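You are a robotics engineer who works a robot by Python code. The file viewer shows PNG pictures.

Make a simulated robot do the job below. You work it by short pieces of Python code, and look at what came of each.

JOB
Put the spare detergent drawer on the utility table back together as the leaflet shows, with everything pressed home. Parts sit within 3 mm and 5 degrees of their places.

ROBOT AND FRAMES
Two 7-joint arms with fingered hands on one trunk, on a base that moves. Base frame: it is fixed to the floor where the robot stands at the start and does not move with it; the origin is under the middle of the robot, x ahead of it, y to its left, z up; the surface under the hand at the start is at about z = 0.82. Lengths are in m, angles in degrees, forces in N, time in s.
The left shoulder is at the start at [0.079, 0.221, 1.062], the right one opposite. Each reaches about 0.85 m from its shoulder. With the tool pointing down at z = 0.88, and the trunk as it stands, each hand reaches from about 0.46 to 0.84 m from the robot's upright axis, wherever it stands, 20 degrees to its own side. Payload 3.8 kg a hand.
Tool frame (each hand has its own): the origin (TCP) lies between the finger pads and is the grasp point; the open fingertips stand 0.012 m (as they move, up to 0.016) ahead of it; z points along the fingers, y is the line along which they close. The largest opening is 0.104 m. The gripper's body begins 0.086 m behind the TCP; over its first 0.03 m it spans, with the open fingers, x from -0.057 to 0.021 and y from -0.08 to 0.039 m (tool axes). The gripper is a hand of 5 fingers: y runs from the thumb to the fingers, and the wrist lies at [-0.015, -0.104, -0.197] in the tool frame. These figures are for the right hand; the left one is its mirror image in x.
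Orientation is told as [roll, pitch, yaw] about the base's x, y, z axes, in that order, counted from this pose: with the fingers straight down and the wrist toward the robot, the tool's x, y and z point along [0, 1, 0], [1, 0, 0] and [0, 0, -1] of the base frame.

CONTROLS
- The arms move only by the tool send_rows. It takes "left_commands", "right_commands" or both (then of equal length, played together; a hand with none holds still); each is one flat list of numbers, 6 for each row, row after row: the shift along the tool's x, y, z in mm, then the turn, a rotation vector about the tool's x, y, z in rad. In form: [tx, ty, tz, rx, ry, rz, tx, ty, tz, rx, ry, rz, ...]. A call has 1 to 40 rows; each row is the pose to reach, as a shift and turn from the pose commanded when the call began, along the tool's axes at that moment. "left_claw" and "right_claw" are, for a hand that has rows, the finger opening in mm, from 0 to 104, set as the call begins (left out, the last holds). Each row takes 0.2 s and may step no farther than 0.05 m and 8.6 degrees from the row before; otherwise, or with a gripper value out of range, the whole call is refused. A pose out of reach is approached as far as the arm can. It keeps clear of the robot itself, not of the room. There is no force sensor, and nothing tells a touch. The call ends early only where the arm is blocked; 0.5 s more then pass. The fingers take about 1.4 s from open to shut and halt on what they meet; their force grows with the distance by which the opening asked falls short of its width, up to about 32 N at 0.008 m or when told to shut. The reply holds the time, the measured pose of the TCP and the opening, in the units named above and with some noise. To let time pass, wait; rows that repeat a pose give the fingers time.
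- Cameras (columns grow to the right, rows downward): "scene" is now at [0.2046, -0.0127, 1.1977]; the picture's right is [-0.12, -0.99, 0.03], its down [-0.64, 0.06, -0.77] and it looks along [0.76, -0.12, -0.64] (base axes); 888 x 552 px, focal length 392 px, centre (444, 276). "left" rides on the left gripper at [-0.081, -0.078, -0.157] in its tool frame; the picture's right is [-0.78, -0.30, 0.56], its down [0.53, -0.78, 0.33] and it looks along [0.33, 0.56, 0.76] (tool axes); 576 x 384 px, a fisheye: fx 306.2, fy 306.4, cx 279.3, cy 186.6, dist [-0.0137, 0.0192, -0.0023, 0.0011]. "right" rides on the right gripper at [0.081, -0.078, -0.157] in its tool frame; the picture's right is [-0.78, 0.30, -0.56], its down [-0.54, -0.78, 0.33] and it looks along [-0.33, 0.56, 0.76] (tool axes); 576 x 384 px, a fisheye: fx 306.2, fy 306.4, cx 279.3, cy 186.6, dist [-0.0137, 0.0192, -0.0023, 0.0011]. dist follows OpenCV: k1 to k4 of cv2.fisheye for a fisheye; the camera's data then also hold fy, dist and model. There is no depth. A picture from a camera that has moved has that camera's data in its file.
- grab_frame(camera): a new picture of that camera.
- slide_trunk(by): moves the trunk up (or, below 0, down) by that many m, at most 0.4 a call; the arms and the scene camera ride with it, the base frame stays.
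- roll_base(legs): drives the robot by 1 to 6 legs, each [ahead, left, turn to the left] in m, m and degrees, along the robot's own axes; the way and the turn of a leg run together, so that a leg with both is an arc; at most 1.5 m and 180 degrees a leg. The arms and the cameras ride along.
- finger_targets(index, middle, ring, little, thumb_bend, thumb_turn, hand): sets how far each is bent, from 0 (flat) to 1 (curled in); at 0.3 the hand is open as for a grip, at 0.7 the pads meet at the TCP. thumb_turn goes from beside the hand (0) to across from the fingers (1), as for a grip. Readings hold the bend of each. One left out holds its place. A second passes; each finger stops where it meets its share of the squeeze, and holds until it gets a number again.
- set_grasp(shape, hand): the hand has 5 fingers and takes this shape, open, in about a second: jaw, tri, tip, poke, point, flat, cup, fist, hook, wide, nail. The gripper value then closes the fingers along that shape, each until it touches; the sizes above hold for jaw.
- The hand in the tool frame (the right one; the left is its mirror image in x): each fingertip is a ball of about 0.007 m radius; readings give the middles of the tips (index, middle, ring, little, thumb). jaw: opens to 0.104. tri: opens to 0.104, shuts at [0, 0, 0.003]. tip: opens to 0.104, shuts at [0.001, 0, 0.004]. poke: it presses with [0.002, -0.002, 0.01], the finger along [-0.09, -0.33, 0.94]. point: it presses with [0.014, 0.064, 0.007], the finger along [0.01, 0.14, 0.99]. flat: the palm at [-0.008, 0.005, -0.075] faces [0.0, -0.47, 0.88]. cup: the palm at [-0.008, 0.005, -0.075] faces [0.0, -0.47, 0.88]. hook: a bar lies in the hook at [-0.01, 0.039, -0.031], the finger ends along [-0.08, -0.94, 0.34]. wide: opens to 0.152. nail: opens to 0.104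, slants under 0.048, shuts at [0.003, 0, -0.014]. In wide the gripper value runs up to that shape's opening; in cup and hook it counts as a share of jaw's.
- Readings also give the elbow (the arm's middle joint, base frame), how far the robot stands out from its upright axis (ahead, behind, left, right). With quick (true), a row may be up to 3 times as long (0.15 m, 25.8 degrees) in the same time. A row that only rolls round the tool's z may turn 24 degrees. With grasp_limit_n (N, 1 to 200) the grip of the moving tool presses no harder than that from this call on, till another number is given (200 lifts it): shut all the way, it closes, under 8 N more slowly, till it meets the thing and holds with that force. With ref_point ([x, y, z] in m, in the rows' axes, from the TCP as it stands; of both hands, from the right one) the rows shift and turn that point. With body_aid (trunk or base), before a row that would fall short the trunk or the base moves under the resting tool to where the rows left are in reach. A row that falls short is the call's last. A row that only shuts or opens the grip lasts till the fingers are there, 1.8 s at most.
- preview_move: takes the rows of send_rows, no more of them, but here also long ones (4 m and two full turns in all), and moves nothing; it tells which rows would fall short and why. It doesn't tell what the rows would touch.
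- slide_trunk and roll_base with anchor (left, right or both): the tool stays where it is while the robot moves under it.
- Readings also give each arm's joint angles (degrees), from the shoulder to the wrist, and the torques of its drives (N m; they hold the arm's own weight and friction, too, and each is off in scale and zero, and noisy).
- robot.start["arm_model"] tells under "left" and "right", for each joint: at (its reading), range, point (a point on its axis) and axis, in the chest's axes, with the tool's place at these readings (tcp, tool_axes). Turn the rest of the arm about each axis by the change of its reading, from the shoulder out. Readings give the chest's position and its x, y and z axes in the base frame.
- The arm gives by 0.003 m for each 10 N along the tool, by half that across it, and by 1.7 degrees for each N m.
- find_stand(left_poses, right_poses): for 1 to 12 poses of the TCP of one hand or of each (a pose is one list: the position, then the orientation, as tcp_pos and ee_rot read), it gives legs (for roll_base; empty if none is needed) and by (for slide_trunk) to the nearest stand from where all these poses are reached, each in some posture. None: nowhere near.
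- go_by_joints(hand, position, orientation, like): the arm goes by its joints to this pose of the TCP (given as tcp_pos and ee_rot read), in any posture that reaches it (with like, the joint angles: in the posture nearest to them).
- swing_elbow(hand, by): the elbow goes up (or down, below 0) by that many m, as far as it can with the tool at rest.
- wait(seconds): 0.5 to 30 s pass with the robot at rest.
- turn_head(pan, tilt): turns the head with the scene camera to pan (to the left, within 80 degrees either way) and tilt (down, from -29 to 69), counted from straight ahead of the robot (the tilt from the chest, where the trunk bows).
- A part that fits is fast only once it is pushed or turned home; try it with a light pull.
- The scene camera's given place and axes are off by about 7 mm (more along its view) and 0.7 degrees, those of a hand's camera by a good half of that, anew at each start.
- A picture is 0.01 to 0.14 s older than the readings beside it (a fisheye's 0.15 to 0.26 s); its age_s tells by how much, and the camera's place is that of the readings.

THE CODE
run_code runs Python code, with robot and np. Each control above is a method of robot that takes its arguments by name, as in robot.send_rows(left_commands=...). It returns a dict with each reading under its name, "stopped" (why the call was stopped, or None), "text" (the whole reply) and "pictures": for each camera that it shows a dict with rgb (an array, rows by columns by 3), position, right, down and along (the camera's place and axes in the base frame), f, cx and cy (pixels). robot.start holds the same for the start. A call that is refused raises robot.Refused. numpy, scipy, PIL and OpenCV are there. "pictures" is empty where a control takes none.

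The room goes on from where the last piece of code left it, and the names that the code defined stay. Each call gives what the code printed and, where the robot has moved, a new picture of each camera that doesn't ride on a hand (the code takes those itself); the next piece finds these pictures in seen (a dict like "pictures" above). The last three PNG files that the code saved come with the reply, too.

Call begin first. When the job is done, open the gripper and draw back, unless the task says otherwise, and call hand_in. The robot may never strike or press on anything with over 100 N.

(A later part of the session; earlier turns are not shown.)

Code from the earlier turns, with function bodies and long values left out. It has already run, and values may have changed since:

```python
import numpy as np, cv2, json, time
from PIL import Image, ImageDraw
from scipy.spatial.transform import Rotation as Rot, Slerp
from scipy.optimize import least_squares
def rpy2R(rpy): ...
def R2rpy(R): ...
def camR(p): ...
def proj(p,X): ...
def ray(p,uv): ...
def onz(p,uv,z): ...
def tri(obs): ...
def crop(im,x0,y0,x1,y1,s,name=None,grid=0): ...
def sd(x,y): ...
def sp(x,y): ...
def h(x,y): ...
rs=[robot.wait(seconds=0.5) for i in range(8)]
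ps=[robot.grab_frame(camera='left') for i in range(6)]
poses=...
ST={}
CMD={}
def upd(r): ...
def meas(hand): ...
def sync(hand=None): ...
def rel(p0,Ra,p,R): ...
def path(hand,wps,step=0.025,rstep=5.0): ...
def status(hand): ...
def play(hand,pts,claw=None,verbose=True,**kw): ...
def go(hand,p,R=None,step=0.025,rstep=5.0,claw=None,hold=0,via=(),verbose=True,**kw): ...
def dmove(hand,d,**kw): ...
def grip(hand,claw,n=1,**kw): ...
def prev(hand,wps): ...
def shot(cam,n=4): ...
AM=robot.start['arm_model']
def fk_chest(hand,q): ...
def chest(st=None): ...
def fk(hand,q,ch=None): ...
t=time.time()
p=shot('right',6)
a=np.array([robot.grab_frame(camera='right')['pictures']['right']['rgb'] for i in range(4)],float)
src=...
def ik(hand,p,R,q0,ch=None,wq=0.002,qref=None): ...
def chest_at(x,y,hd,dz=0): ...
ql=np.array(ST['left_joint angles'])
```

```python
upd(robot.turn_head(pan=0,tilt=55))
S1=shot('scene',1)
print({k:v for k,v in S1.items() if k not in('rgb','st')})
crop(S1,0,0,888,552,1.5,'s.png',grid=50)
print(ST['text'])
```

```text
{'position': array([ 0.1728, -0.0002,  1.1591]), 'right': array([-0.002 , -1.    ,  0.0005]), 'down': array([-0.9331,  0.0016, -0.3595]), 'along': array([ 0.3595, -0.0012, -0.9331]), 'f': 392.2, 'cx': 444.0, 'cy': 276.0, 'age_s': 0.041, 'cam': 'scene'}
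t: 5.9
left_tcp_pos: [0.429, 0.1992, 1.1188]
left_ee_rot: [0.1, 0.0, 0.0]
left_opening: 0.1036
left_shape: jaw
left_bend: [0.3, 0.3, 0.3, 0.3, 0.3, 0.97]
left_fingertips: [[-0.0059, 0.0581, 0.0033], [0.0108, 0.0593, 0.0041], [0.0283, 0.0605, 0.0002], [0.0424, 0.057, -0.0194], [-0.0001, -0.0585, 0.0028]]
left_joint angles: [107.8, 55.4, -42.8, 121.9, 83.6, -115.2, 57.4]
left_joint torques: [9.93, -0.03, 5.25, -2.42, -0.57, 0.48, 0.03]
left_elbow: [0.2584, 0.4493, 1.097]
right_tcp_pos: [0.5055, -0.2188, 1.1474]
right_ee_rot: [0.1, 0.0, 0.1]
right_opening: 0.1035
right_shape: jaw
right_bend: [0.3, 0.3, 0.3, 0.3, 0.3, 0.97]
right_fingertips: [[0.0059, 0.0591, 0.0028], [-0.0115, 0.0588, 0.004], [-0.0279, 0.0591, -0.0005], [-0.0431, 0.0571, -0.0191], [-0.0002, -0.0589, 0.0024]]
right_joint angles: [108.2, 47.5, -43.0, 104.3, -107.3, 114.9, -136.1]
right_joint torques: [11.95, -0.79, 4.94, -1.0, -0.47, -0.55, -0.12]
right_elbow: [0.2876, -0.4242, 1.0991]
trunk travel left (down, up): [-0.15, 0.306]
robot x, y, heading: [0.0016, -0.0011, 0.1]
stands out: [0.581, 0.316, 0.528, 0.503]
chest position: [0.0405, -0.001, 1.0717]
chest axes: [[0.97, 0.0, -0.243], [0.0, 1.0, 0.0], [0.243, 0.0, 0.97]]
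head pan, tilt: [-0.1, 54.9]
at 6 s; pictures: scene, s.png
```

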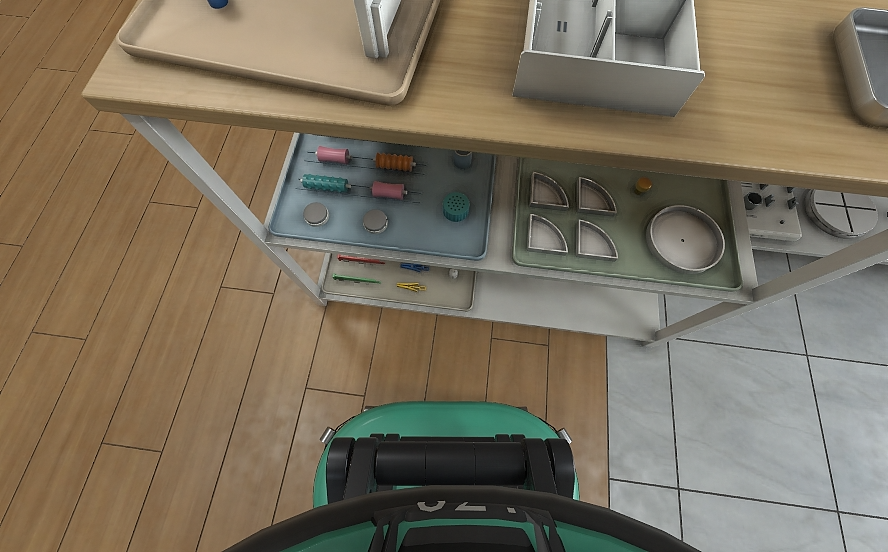

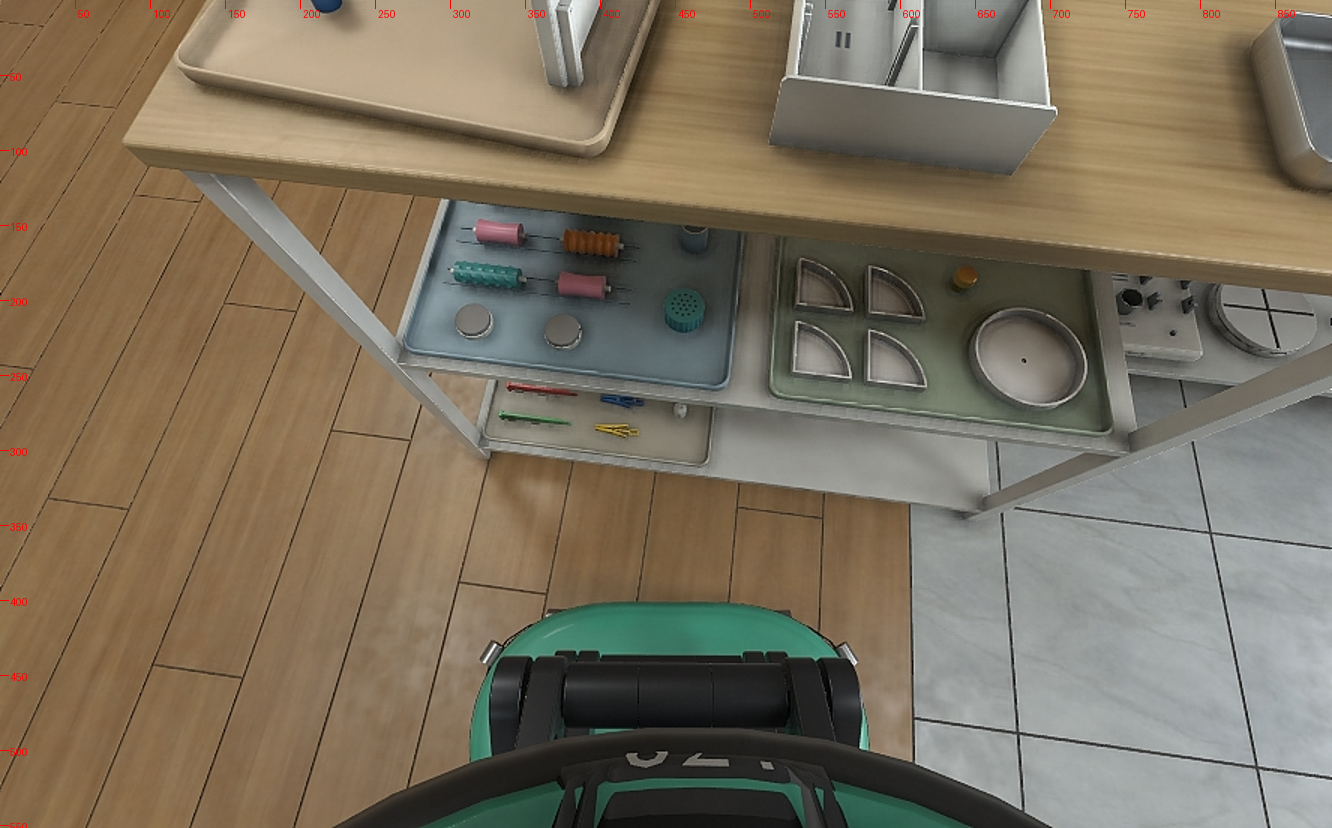

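```python
r=upd(robot.roll_base(legs=[[0.12,-0.05,0],[0,0,-20]]))
print(r['stopped'])
r=upd(robot.turn_head(pan=18,tilt=33)); sync()
print(r['text'])
```

```text
None
t: 10.1
left_tcp_pos: [0.5925, -0.0075, 1.1183]
left_ee_rot: [0.0, 0.0, -19.7]
left_opening: 0.1036
left_shape: jaw
left_bend: [0.3, 0.3, 0.3, 0.3, 0.3, 0.97]
left_fingertips: [[-0.0059, 0.0581, 0.0033], [0.0108, 0.0593, 0.0041], [0.0283, 0.0605, 0.0002], [0.0424, 0.057, -0.0194], [-0.0001, -0.0585, 0.0028]]
left_joint angles: [107.8, 55.5, -42.8, 121.9, 83.5, -115.1, 57.4]
left_joint torques: [9.96, -0.16, 5.27, -2.34, -0.56, 0.48, 0.03]
left_elbow: [0.5146, 0.2874, 1.098]
right_tcp_pos: [0.521, -0.4269, 1.1476]
right_ee_rot: [-0.1, 0.1, -19.6]
right_opening: 0.1035
right_shape: jaw
right_bend: [0.3, 0.3, 0.3, 0.3, 0.3, 0.97]
right_fingertips: [[0.0059, 0.0591, 0.0028], [-0.0115, 0.0588, 0.004], [-0.0279, 0.0591, -0.0005], [-0.0431, 0.0571, -0.0191], [-0.0002, -0.0589, 0.0024]]
right_joint angles: [108.2, 47.5, -43.0, 104.4, -107.3, 114.9, -136.1]
right_joint torques: [11.94, -0.57, 5.02, -0.93, -0.47, -0.56, -0.12]
right_elbow: [0.2486, -0.5474, 1.0955]
trunk travel left (down, up): [-0.15, 0.306]
robot x, y, heading: [0.1186, -0.049, -19.6]
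stands out: [0.58, 0.361, 0.528, 0.503]
chest position: [0.1583, -0.0648, 1.0707]
chest axes: [[0.9131, -0.3275, -0.243], [0.3376, 0.9413, 0.0], [0.2287, -0.0821, 0.97]]
head pan, tilt: [18.0, 33.1]
at 10 s; pictures: scene
```

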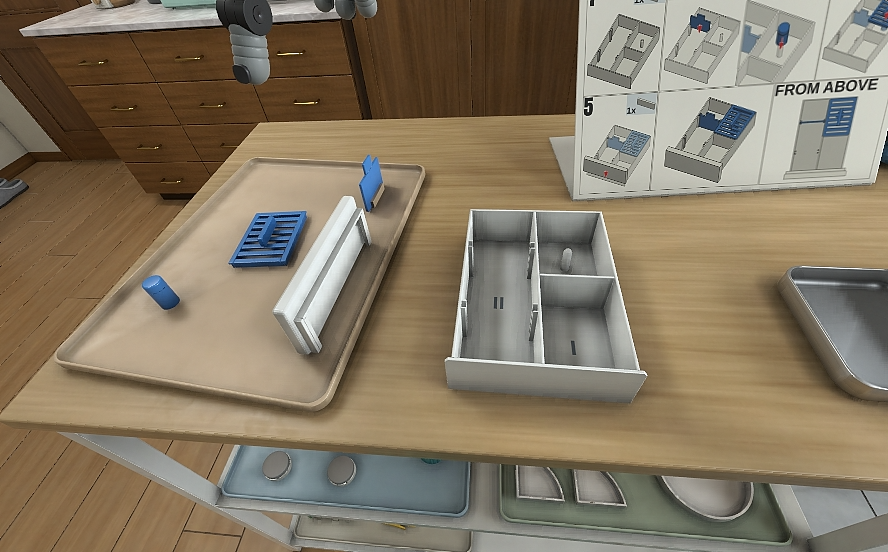

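```python
V={}
V['s_a']=shot('scene',2)
upd(robot.turn_head(pan=-12,tilt=12)); V['s_leaf']=shot('scene',3)
upd(robot.turn_head(pan=5,tilt=36)); V['s_b']=shot('scene',2)
upd(robot.turn_head(pan=30,tilt=30)); V['s_c']=shot('scene',2)
upd(robot.turn_head(pan=15,tilt=33)); V['s_d']=shot('scene',2)
crop(V['s_leaf'],0,0,888,552,1,'s.png')
p=V['s_leaf']; a=proj(p,[[0.81,-0.27,1.1],[0.78,-0.66,0.82]]); print(a)
crop(p,a[0,0]-15,a[0,1]-25,a[1,0]+25,a[1,1]+15,4.5,'leaf.png')
V['l0']=shot('left',2); V['r0']=shot('right',2)
```

```text
[[321.2584 187.1523]
 [534.3746 315.5572]]
at 15 s; pictures: scene, s.png, leaf.png
```

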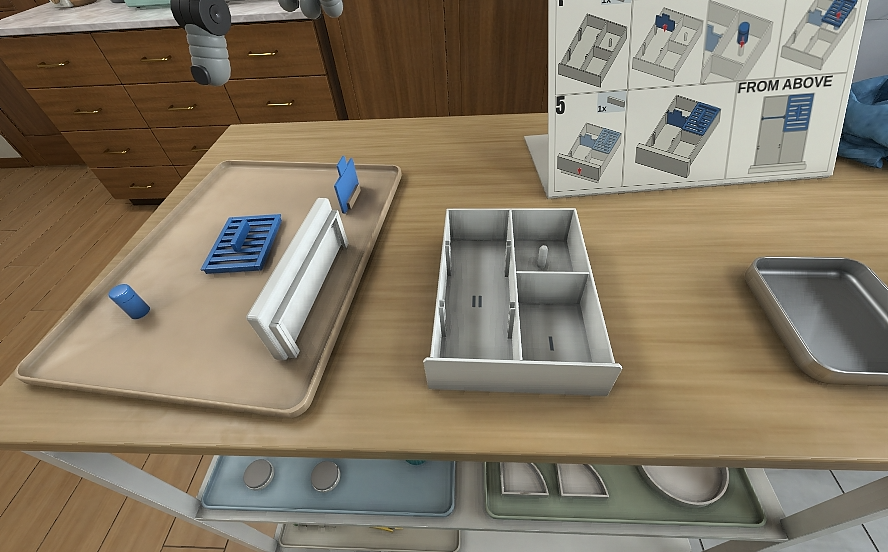

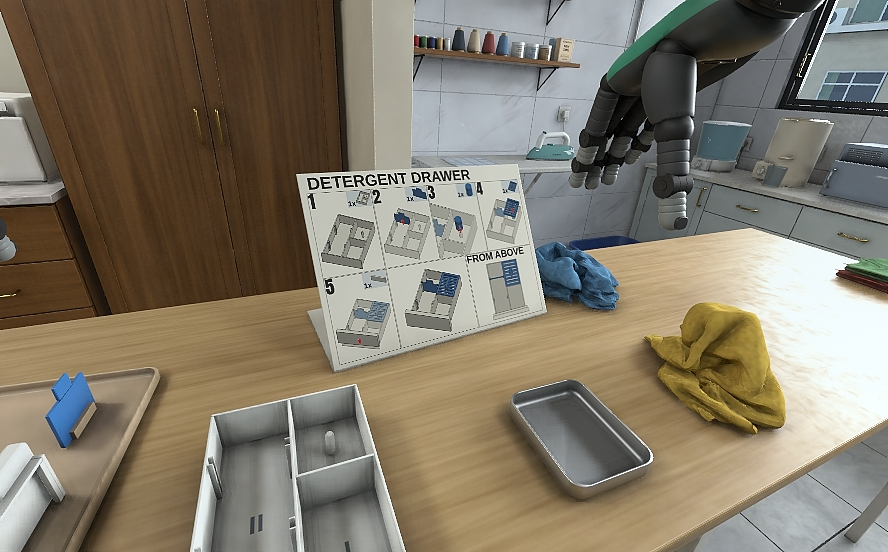

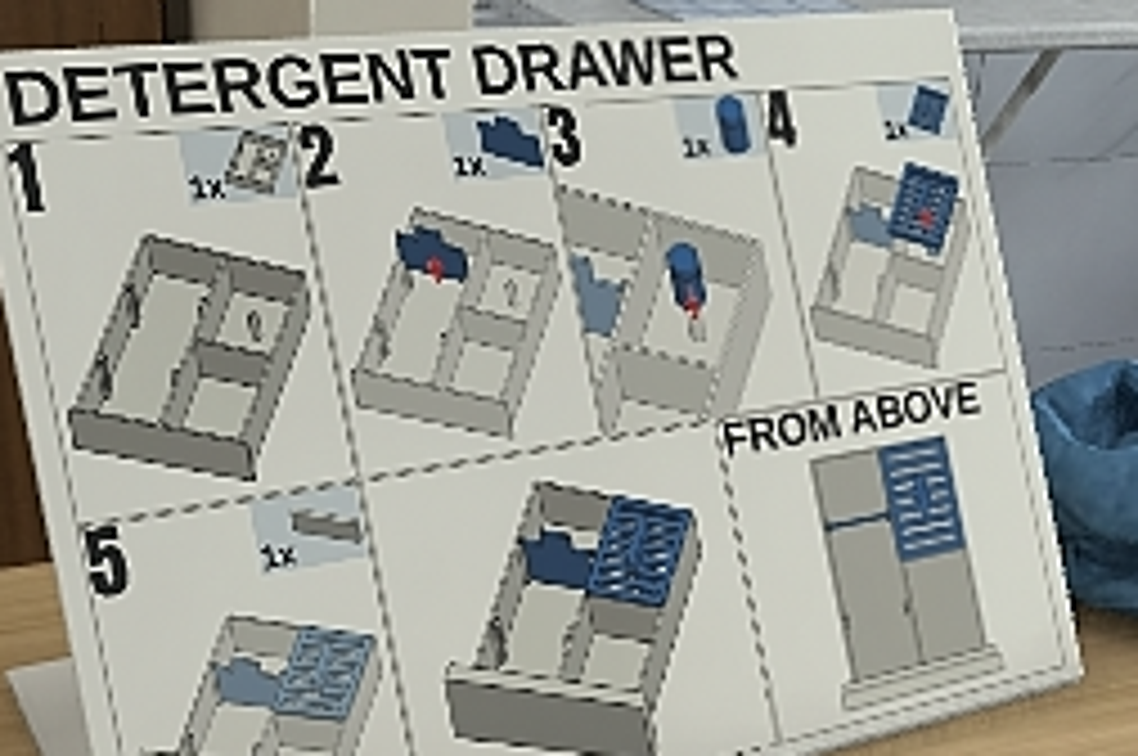

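```python
def sgo(hand,p,R=None,via=(),**kw):
    R_=CMD[hand][1] if R is None else R
    t=prev(hand,[(a,CMD[hand][1] if b is None else b) for a,b in via]+[(p,R_)])
    if not t.startswith('every row is in reach'):
        print('NOT moved:',t.split('\n')[0]); return None
    return go(hand,p,R,via=via,**kw)
def sheet(keys,name,s=1.0,cols=2):
    ims=[Image.fromarray((V[k] if isinstance(k,str) else k)['rgb']) for k in keys]
    w,hh=int(576*s),int(384*s)
    o=Image.new('RGB',(w*cols,hh*((len(ims)+cols-1)//cols)))
    for i,m in enumerate(ims):
        o.paste(m.resize((w,hh),Image.BICUBIC),(i%cols*w,i//cols*hh))
        if isinstance(keys[i],str): ImageDraw.Draw(o).text((i%cols*w+4,i//cols*hh+4),keys[i],fill=(255,0,0))
    o.save(name)
done=[]
for k,p,R in [('l1',[0.60,0.25,1.0],[0,0,-20]),('l2',[0.68,0.24,0.97],[0,0,-60]),('l3',[0.75,0.18,0.97],[0,0,-90]),('l4',[0.79,0.08,0.98],[0,0,-90])]:
    r=sgo('left',p,R,hold=2)
    if r is None: continue
    if r['stopped']: break
    V[k]=shot('left',2); done.append(k)
sheet(done,'left.png',1.3)
```

```text
left pos [0.6012 0.2495 0.9992] rpy [  0.    0.  -19.8] open 0.1036 | err(mm) [ 1.2 -0.5 -0.8] rot [0.  0.  0.2] | q [101.7, 124.0, -61.5, 129.1, 103.1, -72.6, 8.5]
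left pos [0.6789 0.2402 0.9688] rpy [ -0.2   0.  -60.2] open 0.1036 | err(mm) [-1.1  0.2 -1.2] rot [-0.1   0.17 -0.2 ] | q [100.1, 102.3, -69.2, 101.5, 118.0, -77.7, -39.6]
left pos [0.7499 0.1785 0.9692] rpy [ -0.2  -0.1 -90.2] open 0.1036 | err(mm) [-0.1 -1.5 -0.8] rot [-0.1  0.2 -0.2] | q [100.0, 74.7, -67.1, 74.5, 118.8, -94.1, -64.7]
left pos [0.7886 0.0788 0.9802] rpy [ -0.2  -0.1 -90.1] open 0.1036 | err(mm) [-1.4 -1.2  0.2] rot [-0.1  0.2 -0.1] | q [106.2, 59.4, -71.9, 67.0, 115.8, -90.2, -58.0]
at 24 s; pictures: scene, left.png
```

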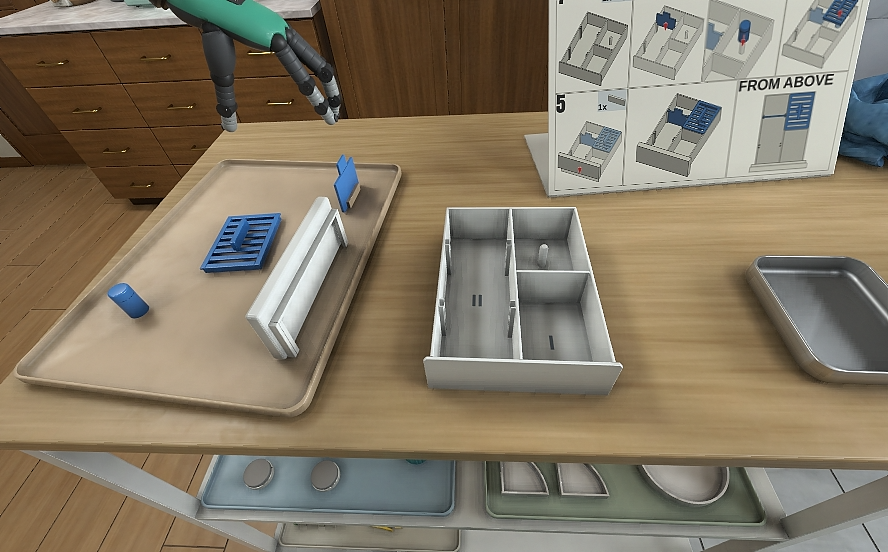

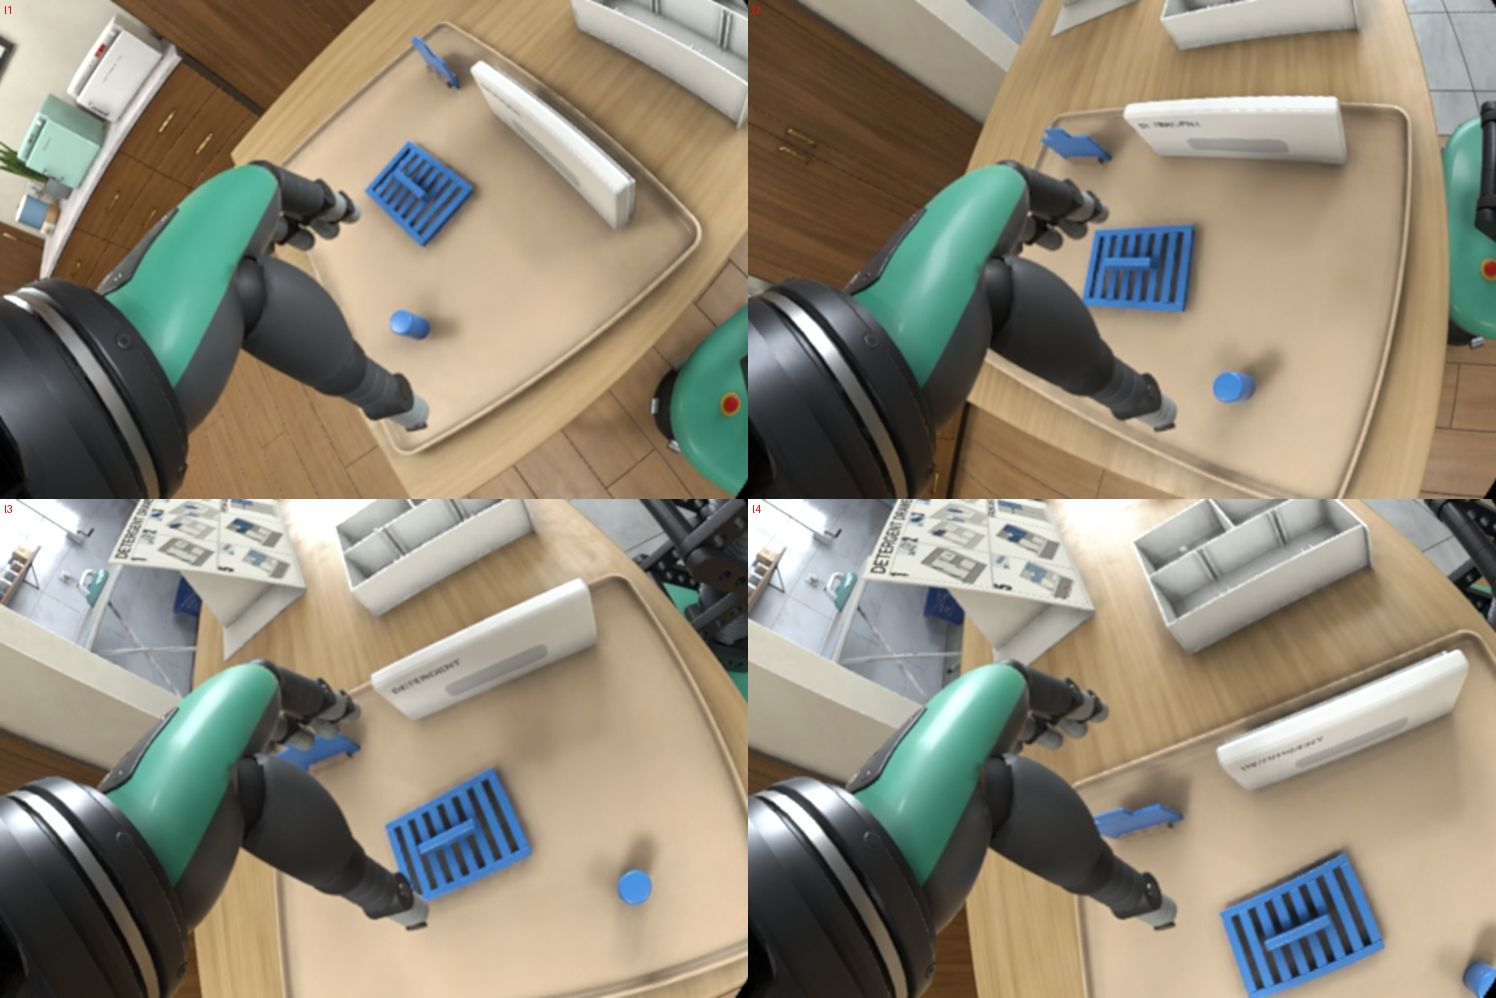

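```python
done=[]
for k,p,R in [('l5',[0.84,0.13,0.95],[0,0,-80]),('l6',[0.79,0.04,0.96],[0,0,-40]),('l7',[0.66,-0.04,0.97],[0,0,-10]),('l8',[0.58,-0.06,0.96],[0,-15,0]),('l9',[0.68,-0.10,0.95],[0,0,-50]),('l10',[0.66,-0.15,0.95],[0,0,-90])]:
    r=sgo('left',p,R,hold=2)
    if r is None: continue
    if r['stopped']: break
    V[k]=shot('left',2); done.append(k)
sheet(done,'left.png',1.3)
```

```text
left pos [0.8383 0.1296 0.9503] rpy [ -0.2  -0.1 -80.3] open 0.1036 | err(mm) [-1.7 -0.4  0.3] rot [-0.13  0.18 -0.3 ] | q [104.2, 56.8, -71.4, 52.6, 112.0, -88.3, -62.2]
left pos [0.7882 0.0401 0.96  ] rpy [  0.1  -0.2 -40. ] open 0.1036 | err(mm) [-1.8  0.1  0. ] rot [-0.05 -0.22  0.  ] | q [107.5, 68.9, -78.0, 96.4, 87.8, -68.0, 8.0]
left pos [ 0.6613 -0.0404  0.9712] rpy [  0.2   0.  -10.2] open 0.1036 | err(mm) [ 1.3 -0.4  1.2] rot [ 0.2  -0.04 -0.2 ] | q [113.8, 62.1, -80.7, 125.1, 68.8, -90.5, 70.5]
NOT moved: left hand would fall short: row 1 (row 1: joint 4 at its end (1 is at the shoulder); short by 0.006 m and 1.0 degrees; the last pose is in reach with the trunk moved by -0.05 m; with body_aid the robot looks for a place from which the rows are in reach)
left pos [ 0.682  -0.1035  0.9508] rpy [ -0.3   0.  -50.1] open 0.1036 | err(mm) [ 2.  -3.5  0.8] rot [-0.19  0.23 -0.1 ] | q [108.5, 58.5, -80.2, 112.8, 81.8, -67.9, 26.6]
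left pos [ 0.6587 -0.1509  0.9501] rpy [ -0.3   0.2 -90. ] open 0.1036 | err(mm) [-1.3 -0.9  0.1] rot [0.2 0.3 0. ] | q [103.5, 47.6, -75.2, 98.2, 104.2, -69.6, -20.2]
at 35 s; pictures: scene, left.png
```

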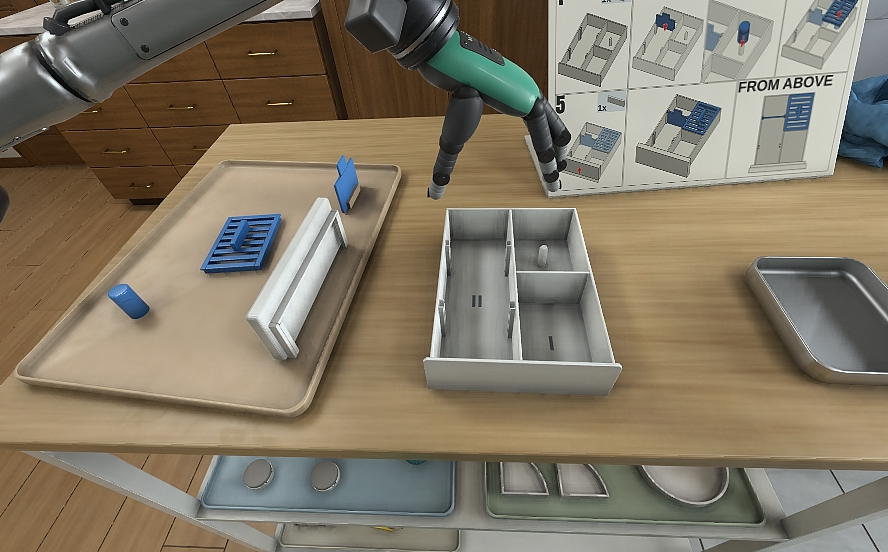

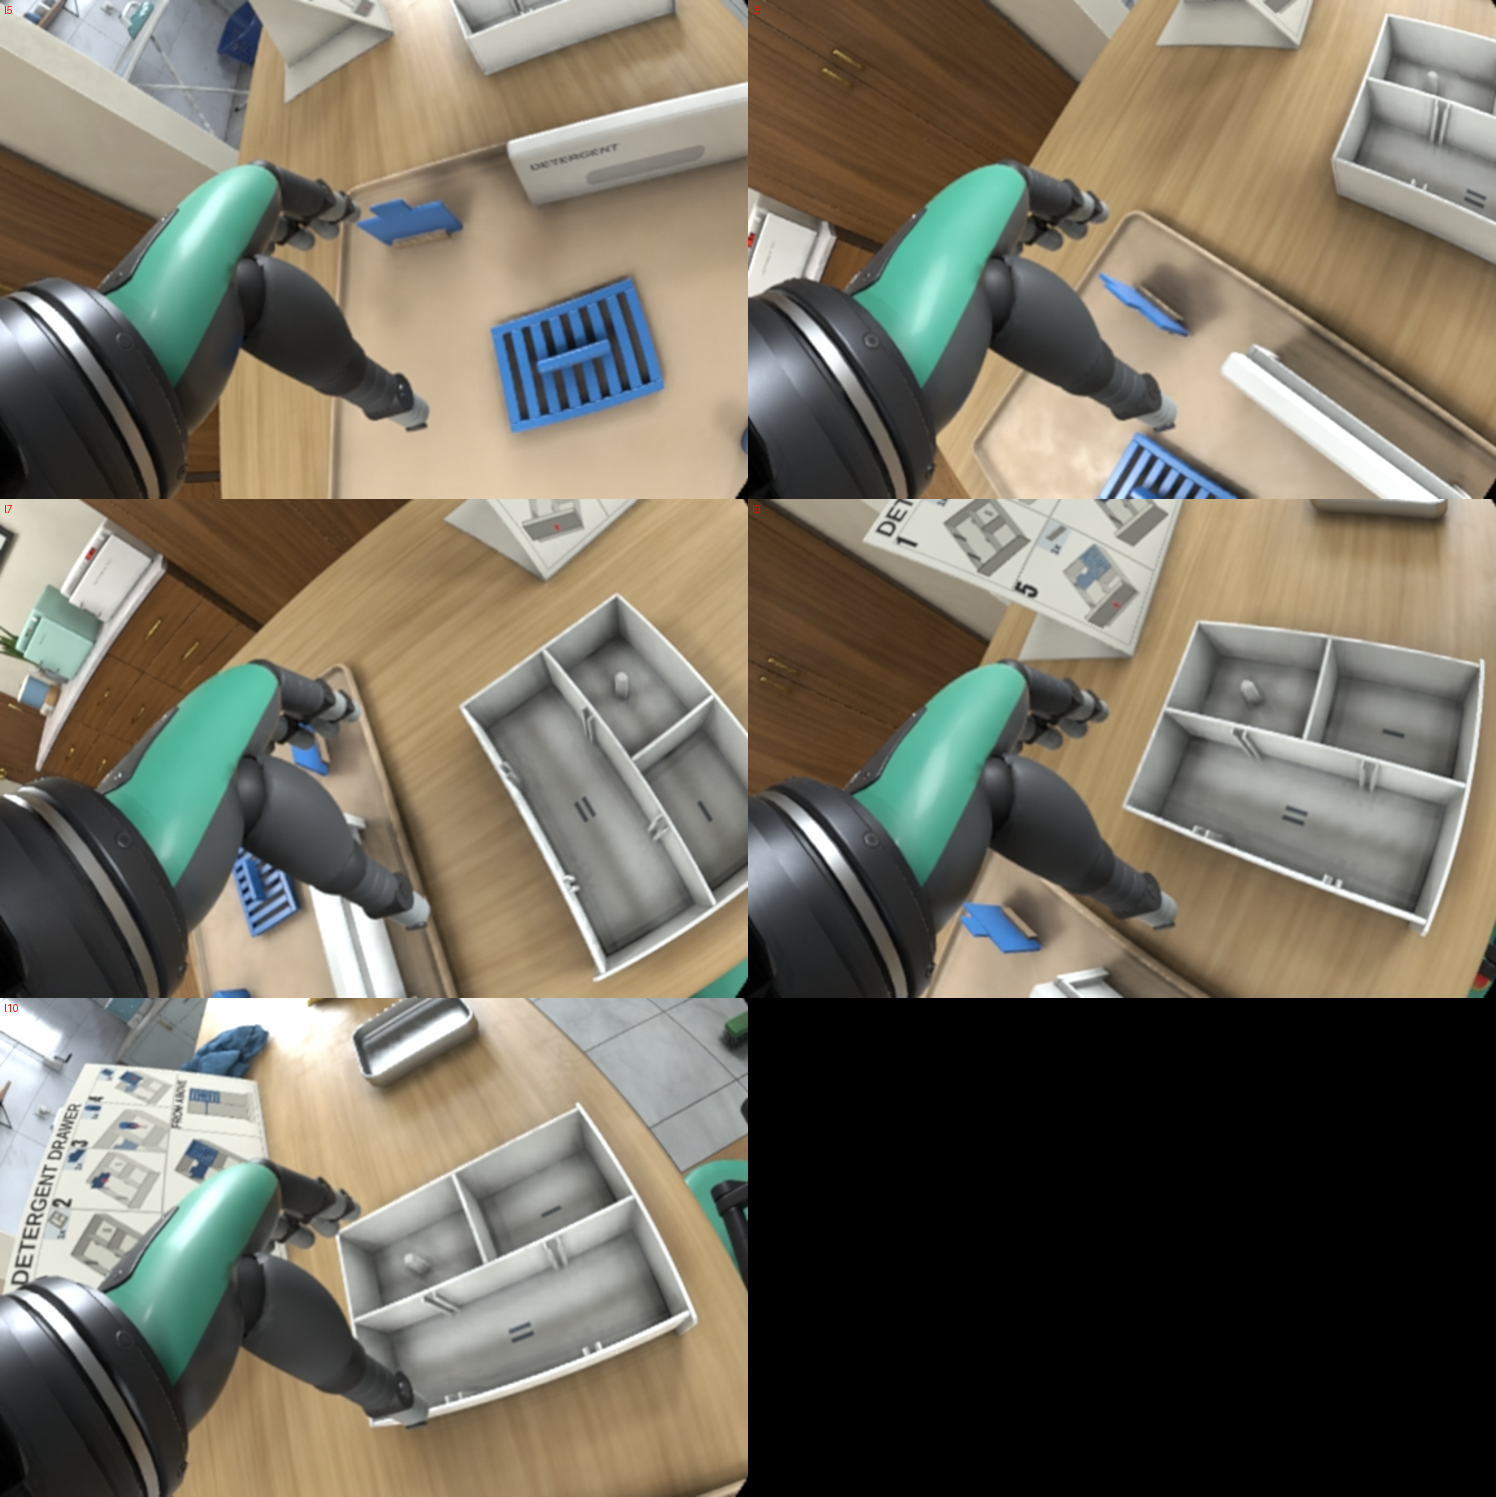

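```python
def settle(t=0.5):
    return upd(robot.wait(seconds=t))
sgo('left',[0.72,0.22,1.02],[0,0,-70],via=[([0.66,-0.12,1.02],[0,0,-85])])
done=[]
for k,p,R in [('r1',[0.60,-0.34,1.0],[0,0,-20]),('r2',[0.68,-0.25,0.96],[0,0,0]),('r3',[0.60,-0.20,0.96],[0,0,0]),('r4',[0.66,-0.34,0.93],[0,0,10]),('r5',[0.60,-0.30,0.95],[0,-25,-20]),('r6',[0.70,-0.12,0.97],[0,0,10])]:
    r=sgo('right',p,R)
    if r is None: continue
    if r['stopped']: break
    settle(); V[k]=shot('right',2); done.append(k)
sheet(done,'right.png',1.3)
```

```text
left pos [0.7198 0.2203 1.022 ] rpy [ -0.3  -0.2 -70.1] open 0.1036 | err(mm) [-0.2  0.3  2. ] rot [-0.29  0.21 -0.1 ] | q [102.0, 86.2, -61.8, 85.3, 116.0, -91.2, -44.7]
right pos [ 0.5995 -0.3403  0.9976] rpy [ -0.1  -0.3 -20.3] open 0.1036 | err(mm) [-0.5 -0.3 -2.4] rot [-0.2  -0.25 -0.3 ] | q [102.2, 42.5, -65.6, 111.3, -117.5, 96.4, -118.4]
right pos [ 0.6797 -0.2493  0.9609] rpy [-0.1 -0.3 -0.4] open 0.1036 | err(mm) [-0.3  0.7  0.9] rot [-0.1 -0.3 -0.4] | q [100.3, 26.1, -70.3, 94.6, -119.1, 82.3, -134.5]
right pos [ 0.6014 -0.2005  0.9621] rpy [-0.1 -0.2  0. ] open 0.1036 | err(mm) [ 1.4 -0.5  2.1] rot [-0.1 -0.2 -0. ] | q [100.4, 28.3, -70.3, 112.5, -119.0, 89.9, -120.8]
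right pos [ 0.6604 -0.3398  0.9293] rpy [-0.1 -0.1  9.8] open 0.1036 | err(mm) [ 0.4  0.2 -0.7] rot [-0.08 -0.12 -0.2 ] | q [94.4, 41.4, -67.7, 97.8, -110.5, 72.8, -155.3]
right pos [ 0.5994 -0.2987  0.9508] rpy [  0.3 -25.  -20.5] open 0.1036 | err(mm) [-0.6  1.3  0.8] rot [ 0.26 -0.09 -0.37] | q [90.7, 44.4, -73.3, 131.6, -154.1, 92.0, -101.8]
right pos [ 0.7012 -0.1202  0.9716] rpy [0.2 0.  9.8] open 0.1036 | err(mm) [ 1.2 -0.2  1.6] rot [ 0.2   0.03 -0.2 ] | q [101.7, 6.1, -69.4, 81.5, -120.7, 82.2, -138.2]
at 54 s; pictures: scene, right.png
```

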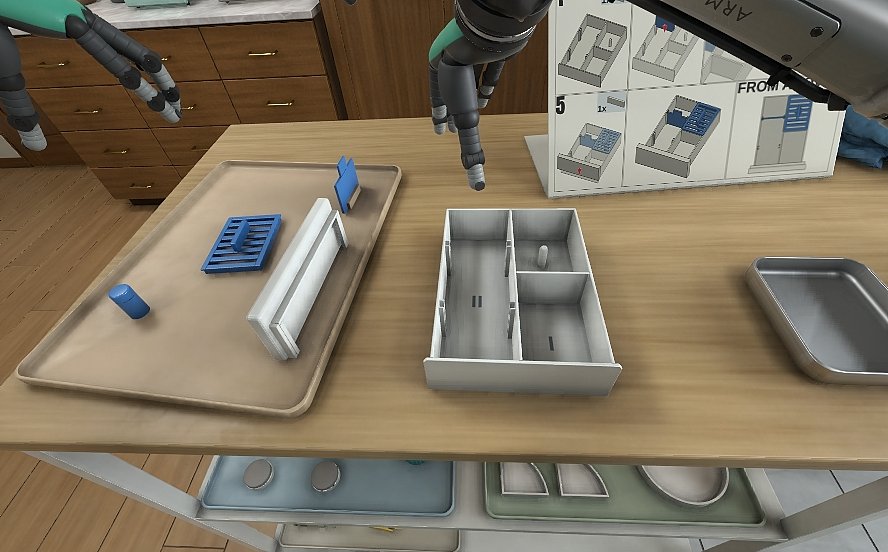

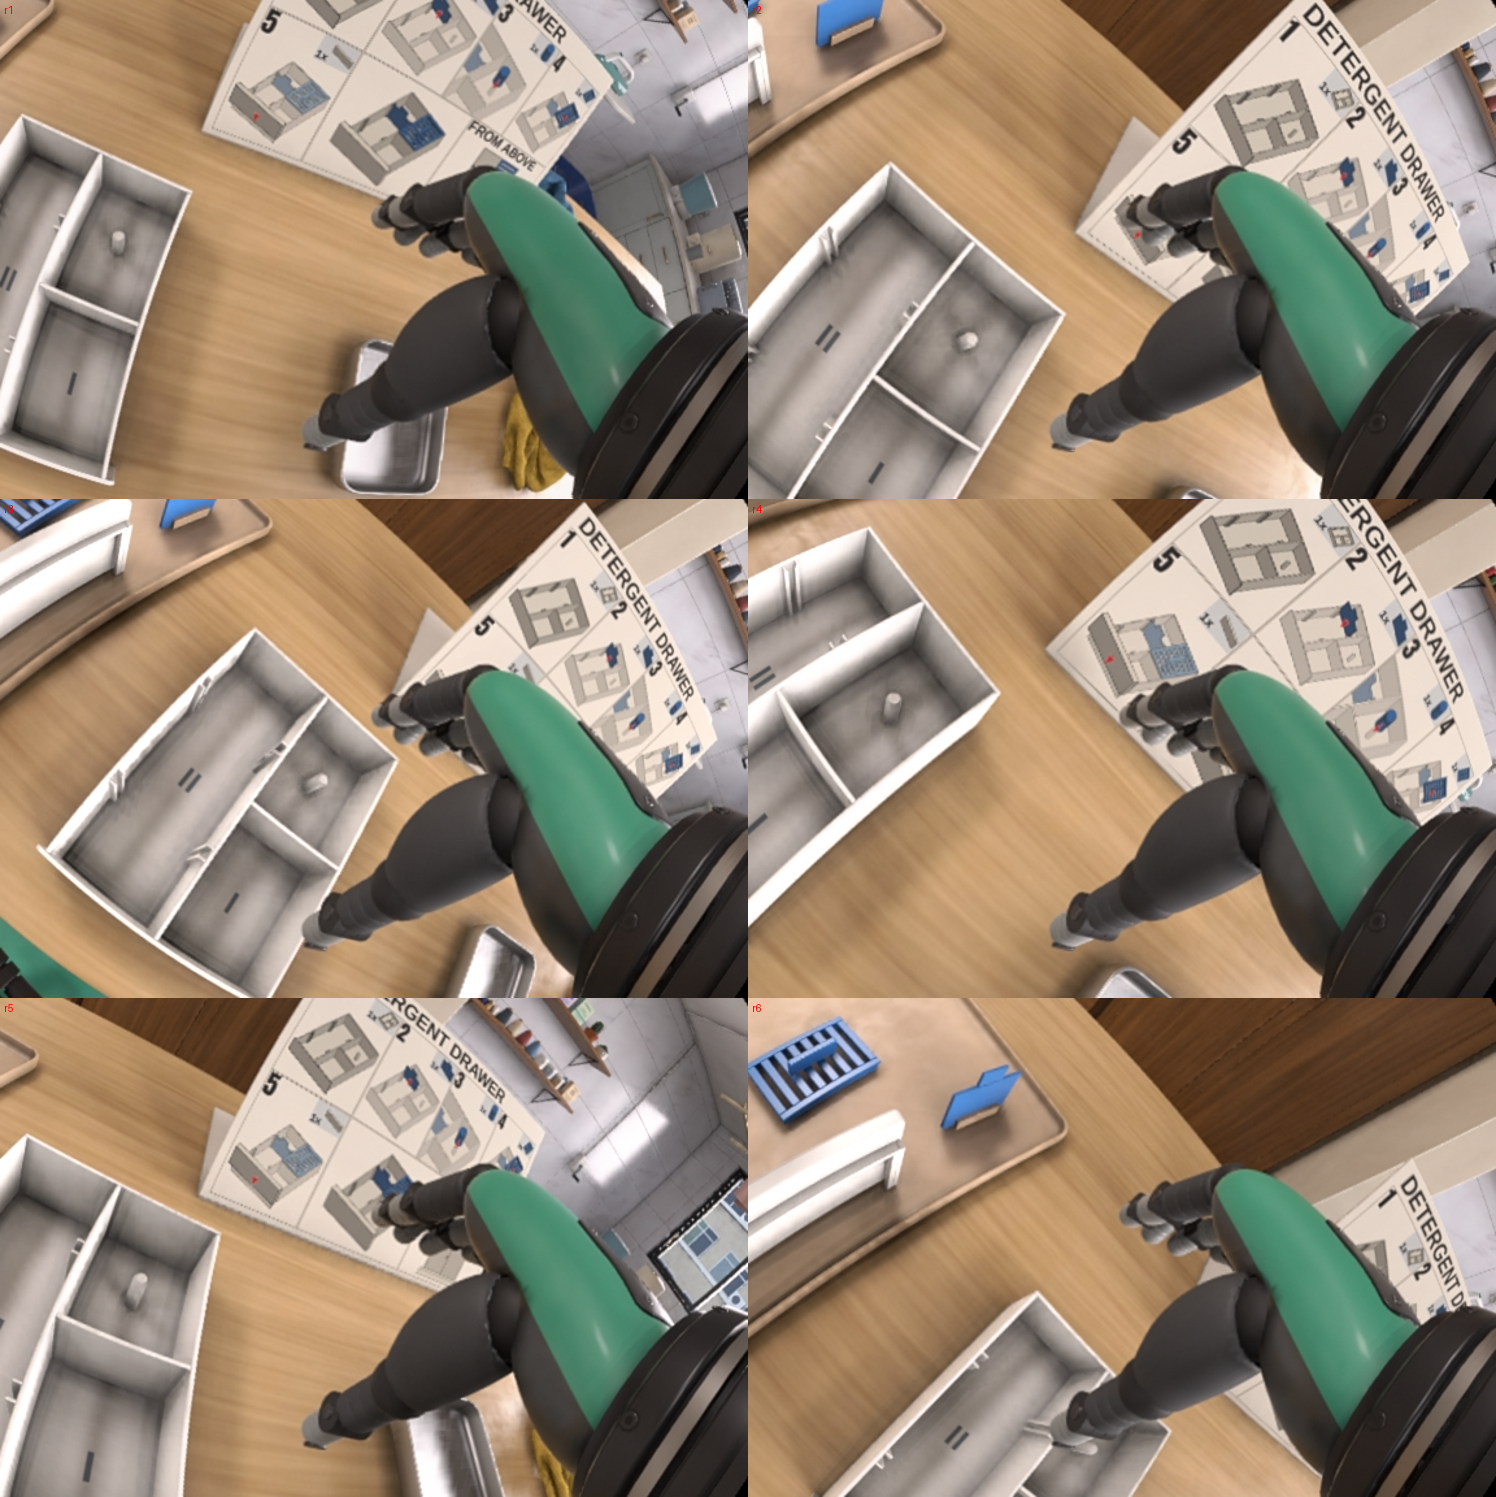

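```python
sgo('right',[0.55,-0.38,1.0],[0,0,-20])
import pickle
pickle.dump(V,open('V.pkl','wb'))
# hand masks from the variance across views
def handmask(cam):
    a=np.array([cv2.GaussianBlur(v['rgb'],(0,0),1).astype(float) for k,v in V.items() if v['cam']==cam])
    m=np.zeros((384,576),np.uint8)
    if cam=='left':
        pts=[(0,210),(85,215),(130,150),(195,118),(240,130),(285,150),(280,180),(250,200),(215,200),(260,230),(290,275),(325,290),(338,330),(310,338),(270,325),(200,285),(175,265),(148,330),(148,384),(0,384)]
    else:
        pts=[(576,230),(520,235),(470,180),(400,122),(350,122),(280,155),(285,185),(330,205),(350,205),(310,235),(290,275),(245,305),(226,325),(235,355),(270,350),(340,320),(395,290),(410,330),(440,365),(435,384),(576,384)]
    cv2.fillPoly(m,[np.array(pts)],1); return cv2.dilate(m,np.ones((5,5),np.uint8))
HM={c:handmask(c) for c in ['left','right']}
sift=cv2.SIFT_create(nfeatures=3000,contrastThreshold=0.015)
F={}
for k,v in V.items():
    g=cv2.cvtColor(v['rgb'],cv2.COLOR_RGB2GRAY)
    if v['cam']=='scene':
        g=cv2.GaussianBlur(g,(0,0),0.7); m=None
    else: m=((1-HM[v['cam']])*255).astype(np.uint8)
    kp,de=sift.detectAndCompute(g,m)
    de=np.sqrt(de/de.sum(1,keepdims=True))
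    F[k]=(np.array([q.pt for q in kp])-0.25,de,np.array([q.size for q in kp]))
print({k:len(f[0]) for k,f in F.items()})
def rays(p,UV):
    UV=np.atleast_2d(UV)
    if p.get('model')=='fisheye':
        a=(UV[:,0]-p['cx'])/p['f']; b=(UV[:,1]-p['cy'])/p['fy']; td=np.maximum(np.hypot(a,b),1e-12); k=p['dist']; th=td.copy()
        for _ in range(12): th=td/(1+k[0]*th**2+k[1]*th**4+k[2]*th**6+k[3]*th**8)
        d=np.c_[np.sin(th)*a/td,np.sin(th)*b/td,np.cos(th)]
    else:
        d=np.c_[(UV[:,0]-p['cx'])/p['f'],(UV[:,1]-p['cy'])/p['f'],np.ones(len(UV))]; d/=np.linalg.norm(d,axis=1,keepdims=True)
    return d@camR(p).T
keys=list(V); M=[]
bf=cv2.BFMatcher()
for i,a in enumerate(keys):
    for b in keys[i+1:]:
        mm=bf.knnMatch(F[a][1],F[b][1],k=2)
        g=[(m.queryIdx,m.trainIdx) for m,n in mm if m.distance<0.72*n.distance and F[a][2][m.queryIdx]<8 and F[b][2][m.trainIdx]<8]
        if len(g)<3: continue
        g=np.array(g); ua,ub=F[a][0][g[:,0]],F[b][0][g[:,1]]
        da,db=rays(V[a],ua),rays(V[b],ub); t=V[b]['position']-V[a]['position']
        if np.linalg.norm(t)<0.03: continue
        n=np.cross(t,da); n/=np.linalg.norm(n,axis=1,keepdims=True)
        e=np.abs((n*db).sum(1)); ok=e<0.04
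        if ok.sum()>=3: M.append((a,b,g[ok]))
print(sum(len(m[2]) for m in M)); print([(a,b,len(g)) for a,b,g in M if len(g)>10])
```

```text
right pos [ 0.5495 -0.3821  0.998 ] rpy [  0.2   0.1 -19.8] open 0.1036 | err(mm) [-0.5 -2.1 -2. ] rot [0.22 0.03 0.2 ] | q [97.1, 54.2, -57.8, 120.4, -113.5, 97.1, -122.3]
{'s_a': 1792, 's_leaf': 2373, 's_b': 1692, 's_c': 1738, 's_d': 1772, 'l0': 829, 'r0': 1158, 'l1': 767, 'l2': 521, 'l3': 820, 'l4': 1008, 'l5': 592, 'l6': 482, 'l7': 559, 'l9': 629, 'l10': 973, 'r1': 981, 'r2': 849, 'r3': 906, 'r4': 905, 'r5': 1195, 'r6': 540}
8206
[('s_a', 's_leaf', 99), ('s_a', 'l0', 46), ('s_a', 'r0', 76), ('s_a', 'l7', 28), ('s_a', 'l9', 46), ('s_a', 'l10', 20), ('s_a', 'r1', 65), ('s_a', 'r2', 39), ('s_a', 'r3', 55), ('s_a', 'r4', 61), ('s_a', 'r5', 67), ('s_a', 'r6', 14), ('s_leaf', 's_b', 158), ('s_leaf', 's_c', 48), ('s_leaf', 's_d', 106), ('s_leaf', 'l0', 34), ('s_leaf', 'r0', 157), ('s_leaf', 'l7', 24), ('s_leaf', 'l9', 66), ('s_leaf', 'l10', 129), ('s_leaf', 'r1', 150), ('s_leaf', 'r2', 142), ('s_leaf', 'r3', 170), ('s_leaf', 'r4', 135), ('s_leaf', 'r5', 166), ('s_leaf', 'r6', 62), ('s_b', 's_c', 113), ('s_b', 'l0', 42), ('s_b', 'r0', 72), ('s_b', 'l7', 21), ('s_b', 'l9', 41), ('s_b', 'l10', 23), ('s_b', 'r1', 68), ('s_b', 'r2', 25), ('s_b', 'r3', 45), ('s_b', 'r4', 48), ('s_b', 'r5', 76), ('s_b', 'r6', 16), ('s_c', 'l0', 38), ('s_c', 'r0', 28), ('s_c', 'l1', 12), ('s_c', 'l7', 32), ('s_c', 'l9', 40), ('s_c', 'l10', 13), ('s_c', 'r2', 27), ('s_c', 'r3', 44), ('s_c', 'r4', 55), ('s_c', 'r5', 38), ('s_c', 'r6', 11), ('s_d', 'l0', 47), ('s_d', 'r0', 90), ('s_d', 'l7', 39), ('s_d', 'l9', 57), ('s_d', 'l10', 27), ('s_d', 'r1', 82), ('s_d', 'r2', 43), ('s_d', 'r3', 69), ('s_d', 'r4', 65), ('s_d', 'r5', 73), ('s_d', 'r6', 14), ('l0', 'r0', 41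), ('l0', 'l1', 35), ('l0', 'l6', 23), ('l0', 'l7', 79), ('l0', 'l9', 59), ('l0', 'l10', 15), ('l0', 'r1', 19), ('l0', 'r2', 19), ('l0', 'r3', 40), ('l0', 'r4', 18), ('l0', 'r5', 31), ('l0', 'r6', 14), ('r0', 'l3', 13), ('r0', 'l4', 12), ('r0', 'l9', 60), ('r0', 'l10', 68), ('r0', 'r1', 211), ('r0', 'r2', 55), ('r0', 'r3', 66), ('r0', 'r4', 83), ('r0', 'r5', 107), ('l1', 'l2', 14), ('l1', 'l6', 23), ('l1', 'l7', 48), ('l2', 'l3', 11), ('l3', 'l4', 156), ('l3', 'l5', 60), ('l3', 'l10', 13), ('l3', 'r1', 13), ('l3', 'r5', 16), ('l4', 'l5', 71), ('l4', 'l10', 17), ('l4', 'r1', 12), ('l4', 'r5', 18), ('l6', 'l7', 23), ('l6', 'l9', 12), ('l6', 'r6', 15), ('l7', 'l10', 18), ('l7', 'r1', 16), ('l7', 'r2', 18), ('l7', 'r3', 40), ('l7', 'r4', 15), ('l7', 'r5', 21), ('l7', 'r6', 19), ('l9', 'r1', 47), ('l9', 'r2', 35), ('l9', 'r3', 75), ('l9', 'r4', 40), ('l9', 'r5', 59), ('l9', 'r6', 35), ('l10', 'r1', 81), ('l10', 'r2', 122), ('l10', 'r3', 177), ('l10', 'r4', 54), ('l10', 'r5', 113), ('l10', 'r6', 84), ('r1', 'r2', 70), ('r1', 'r3', 86), ('r1', 'r4', 122), ('r1', 'r5', 118), ('r1', 'r6', 14), ('r2', 'r3', 229), ('r2', 'r4', 158), ('r2', 'r5', 141), ('r2', 'r6', 86), ('r3', 'r4', 125), ('r3', 'r5', 176), ('r3', 'r6', 96), ('r4', 'r5', 149), ('r4', 'r6', 18), ('r5', 'r6', 30)]
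at 57 s; pictures: scene
```

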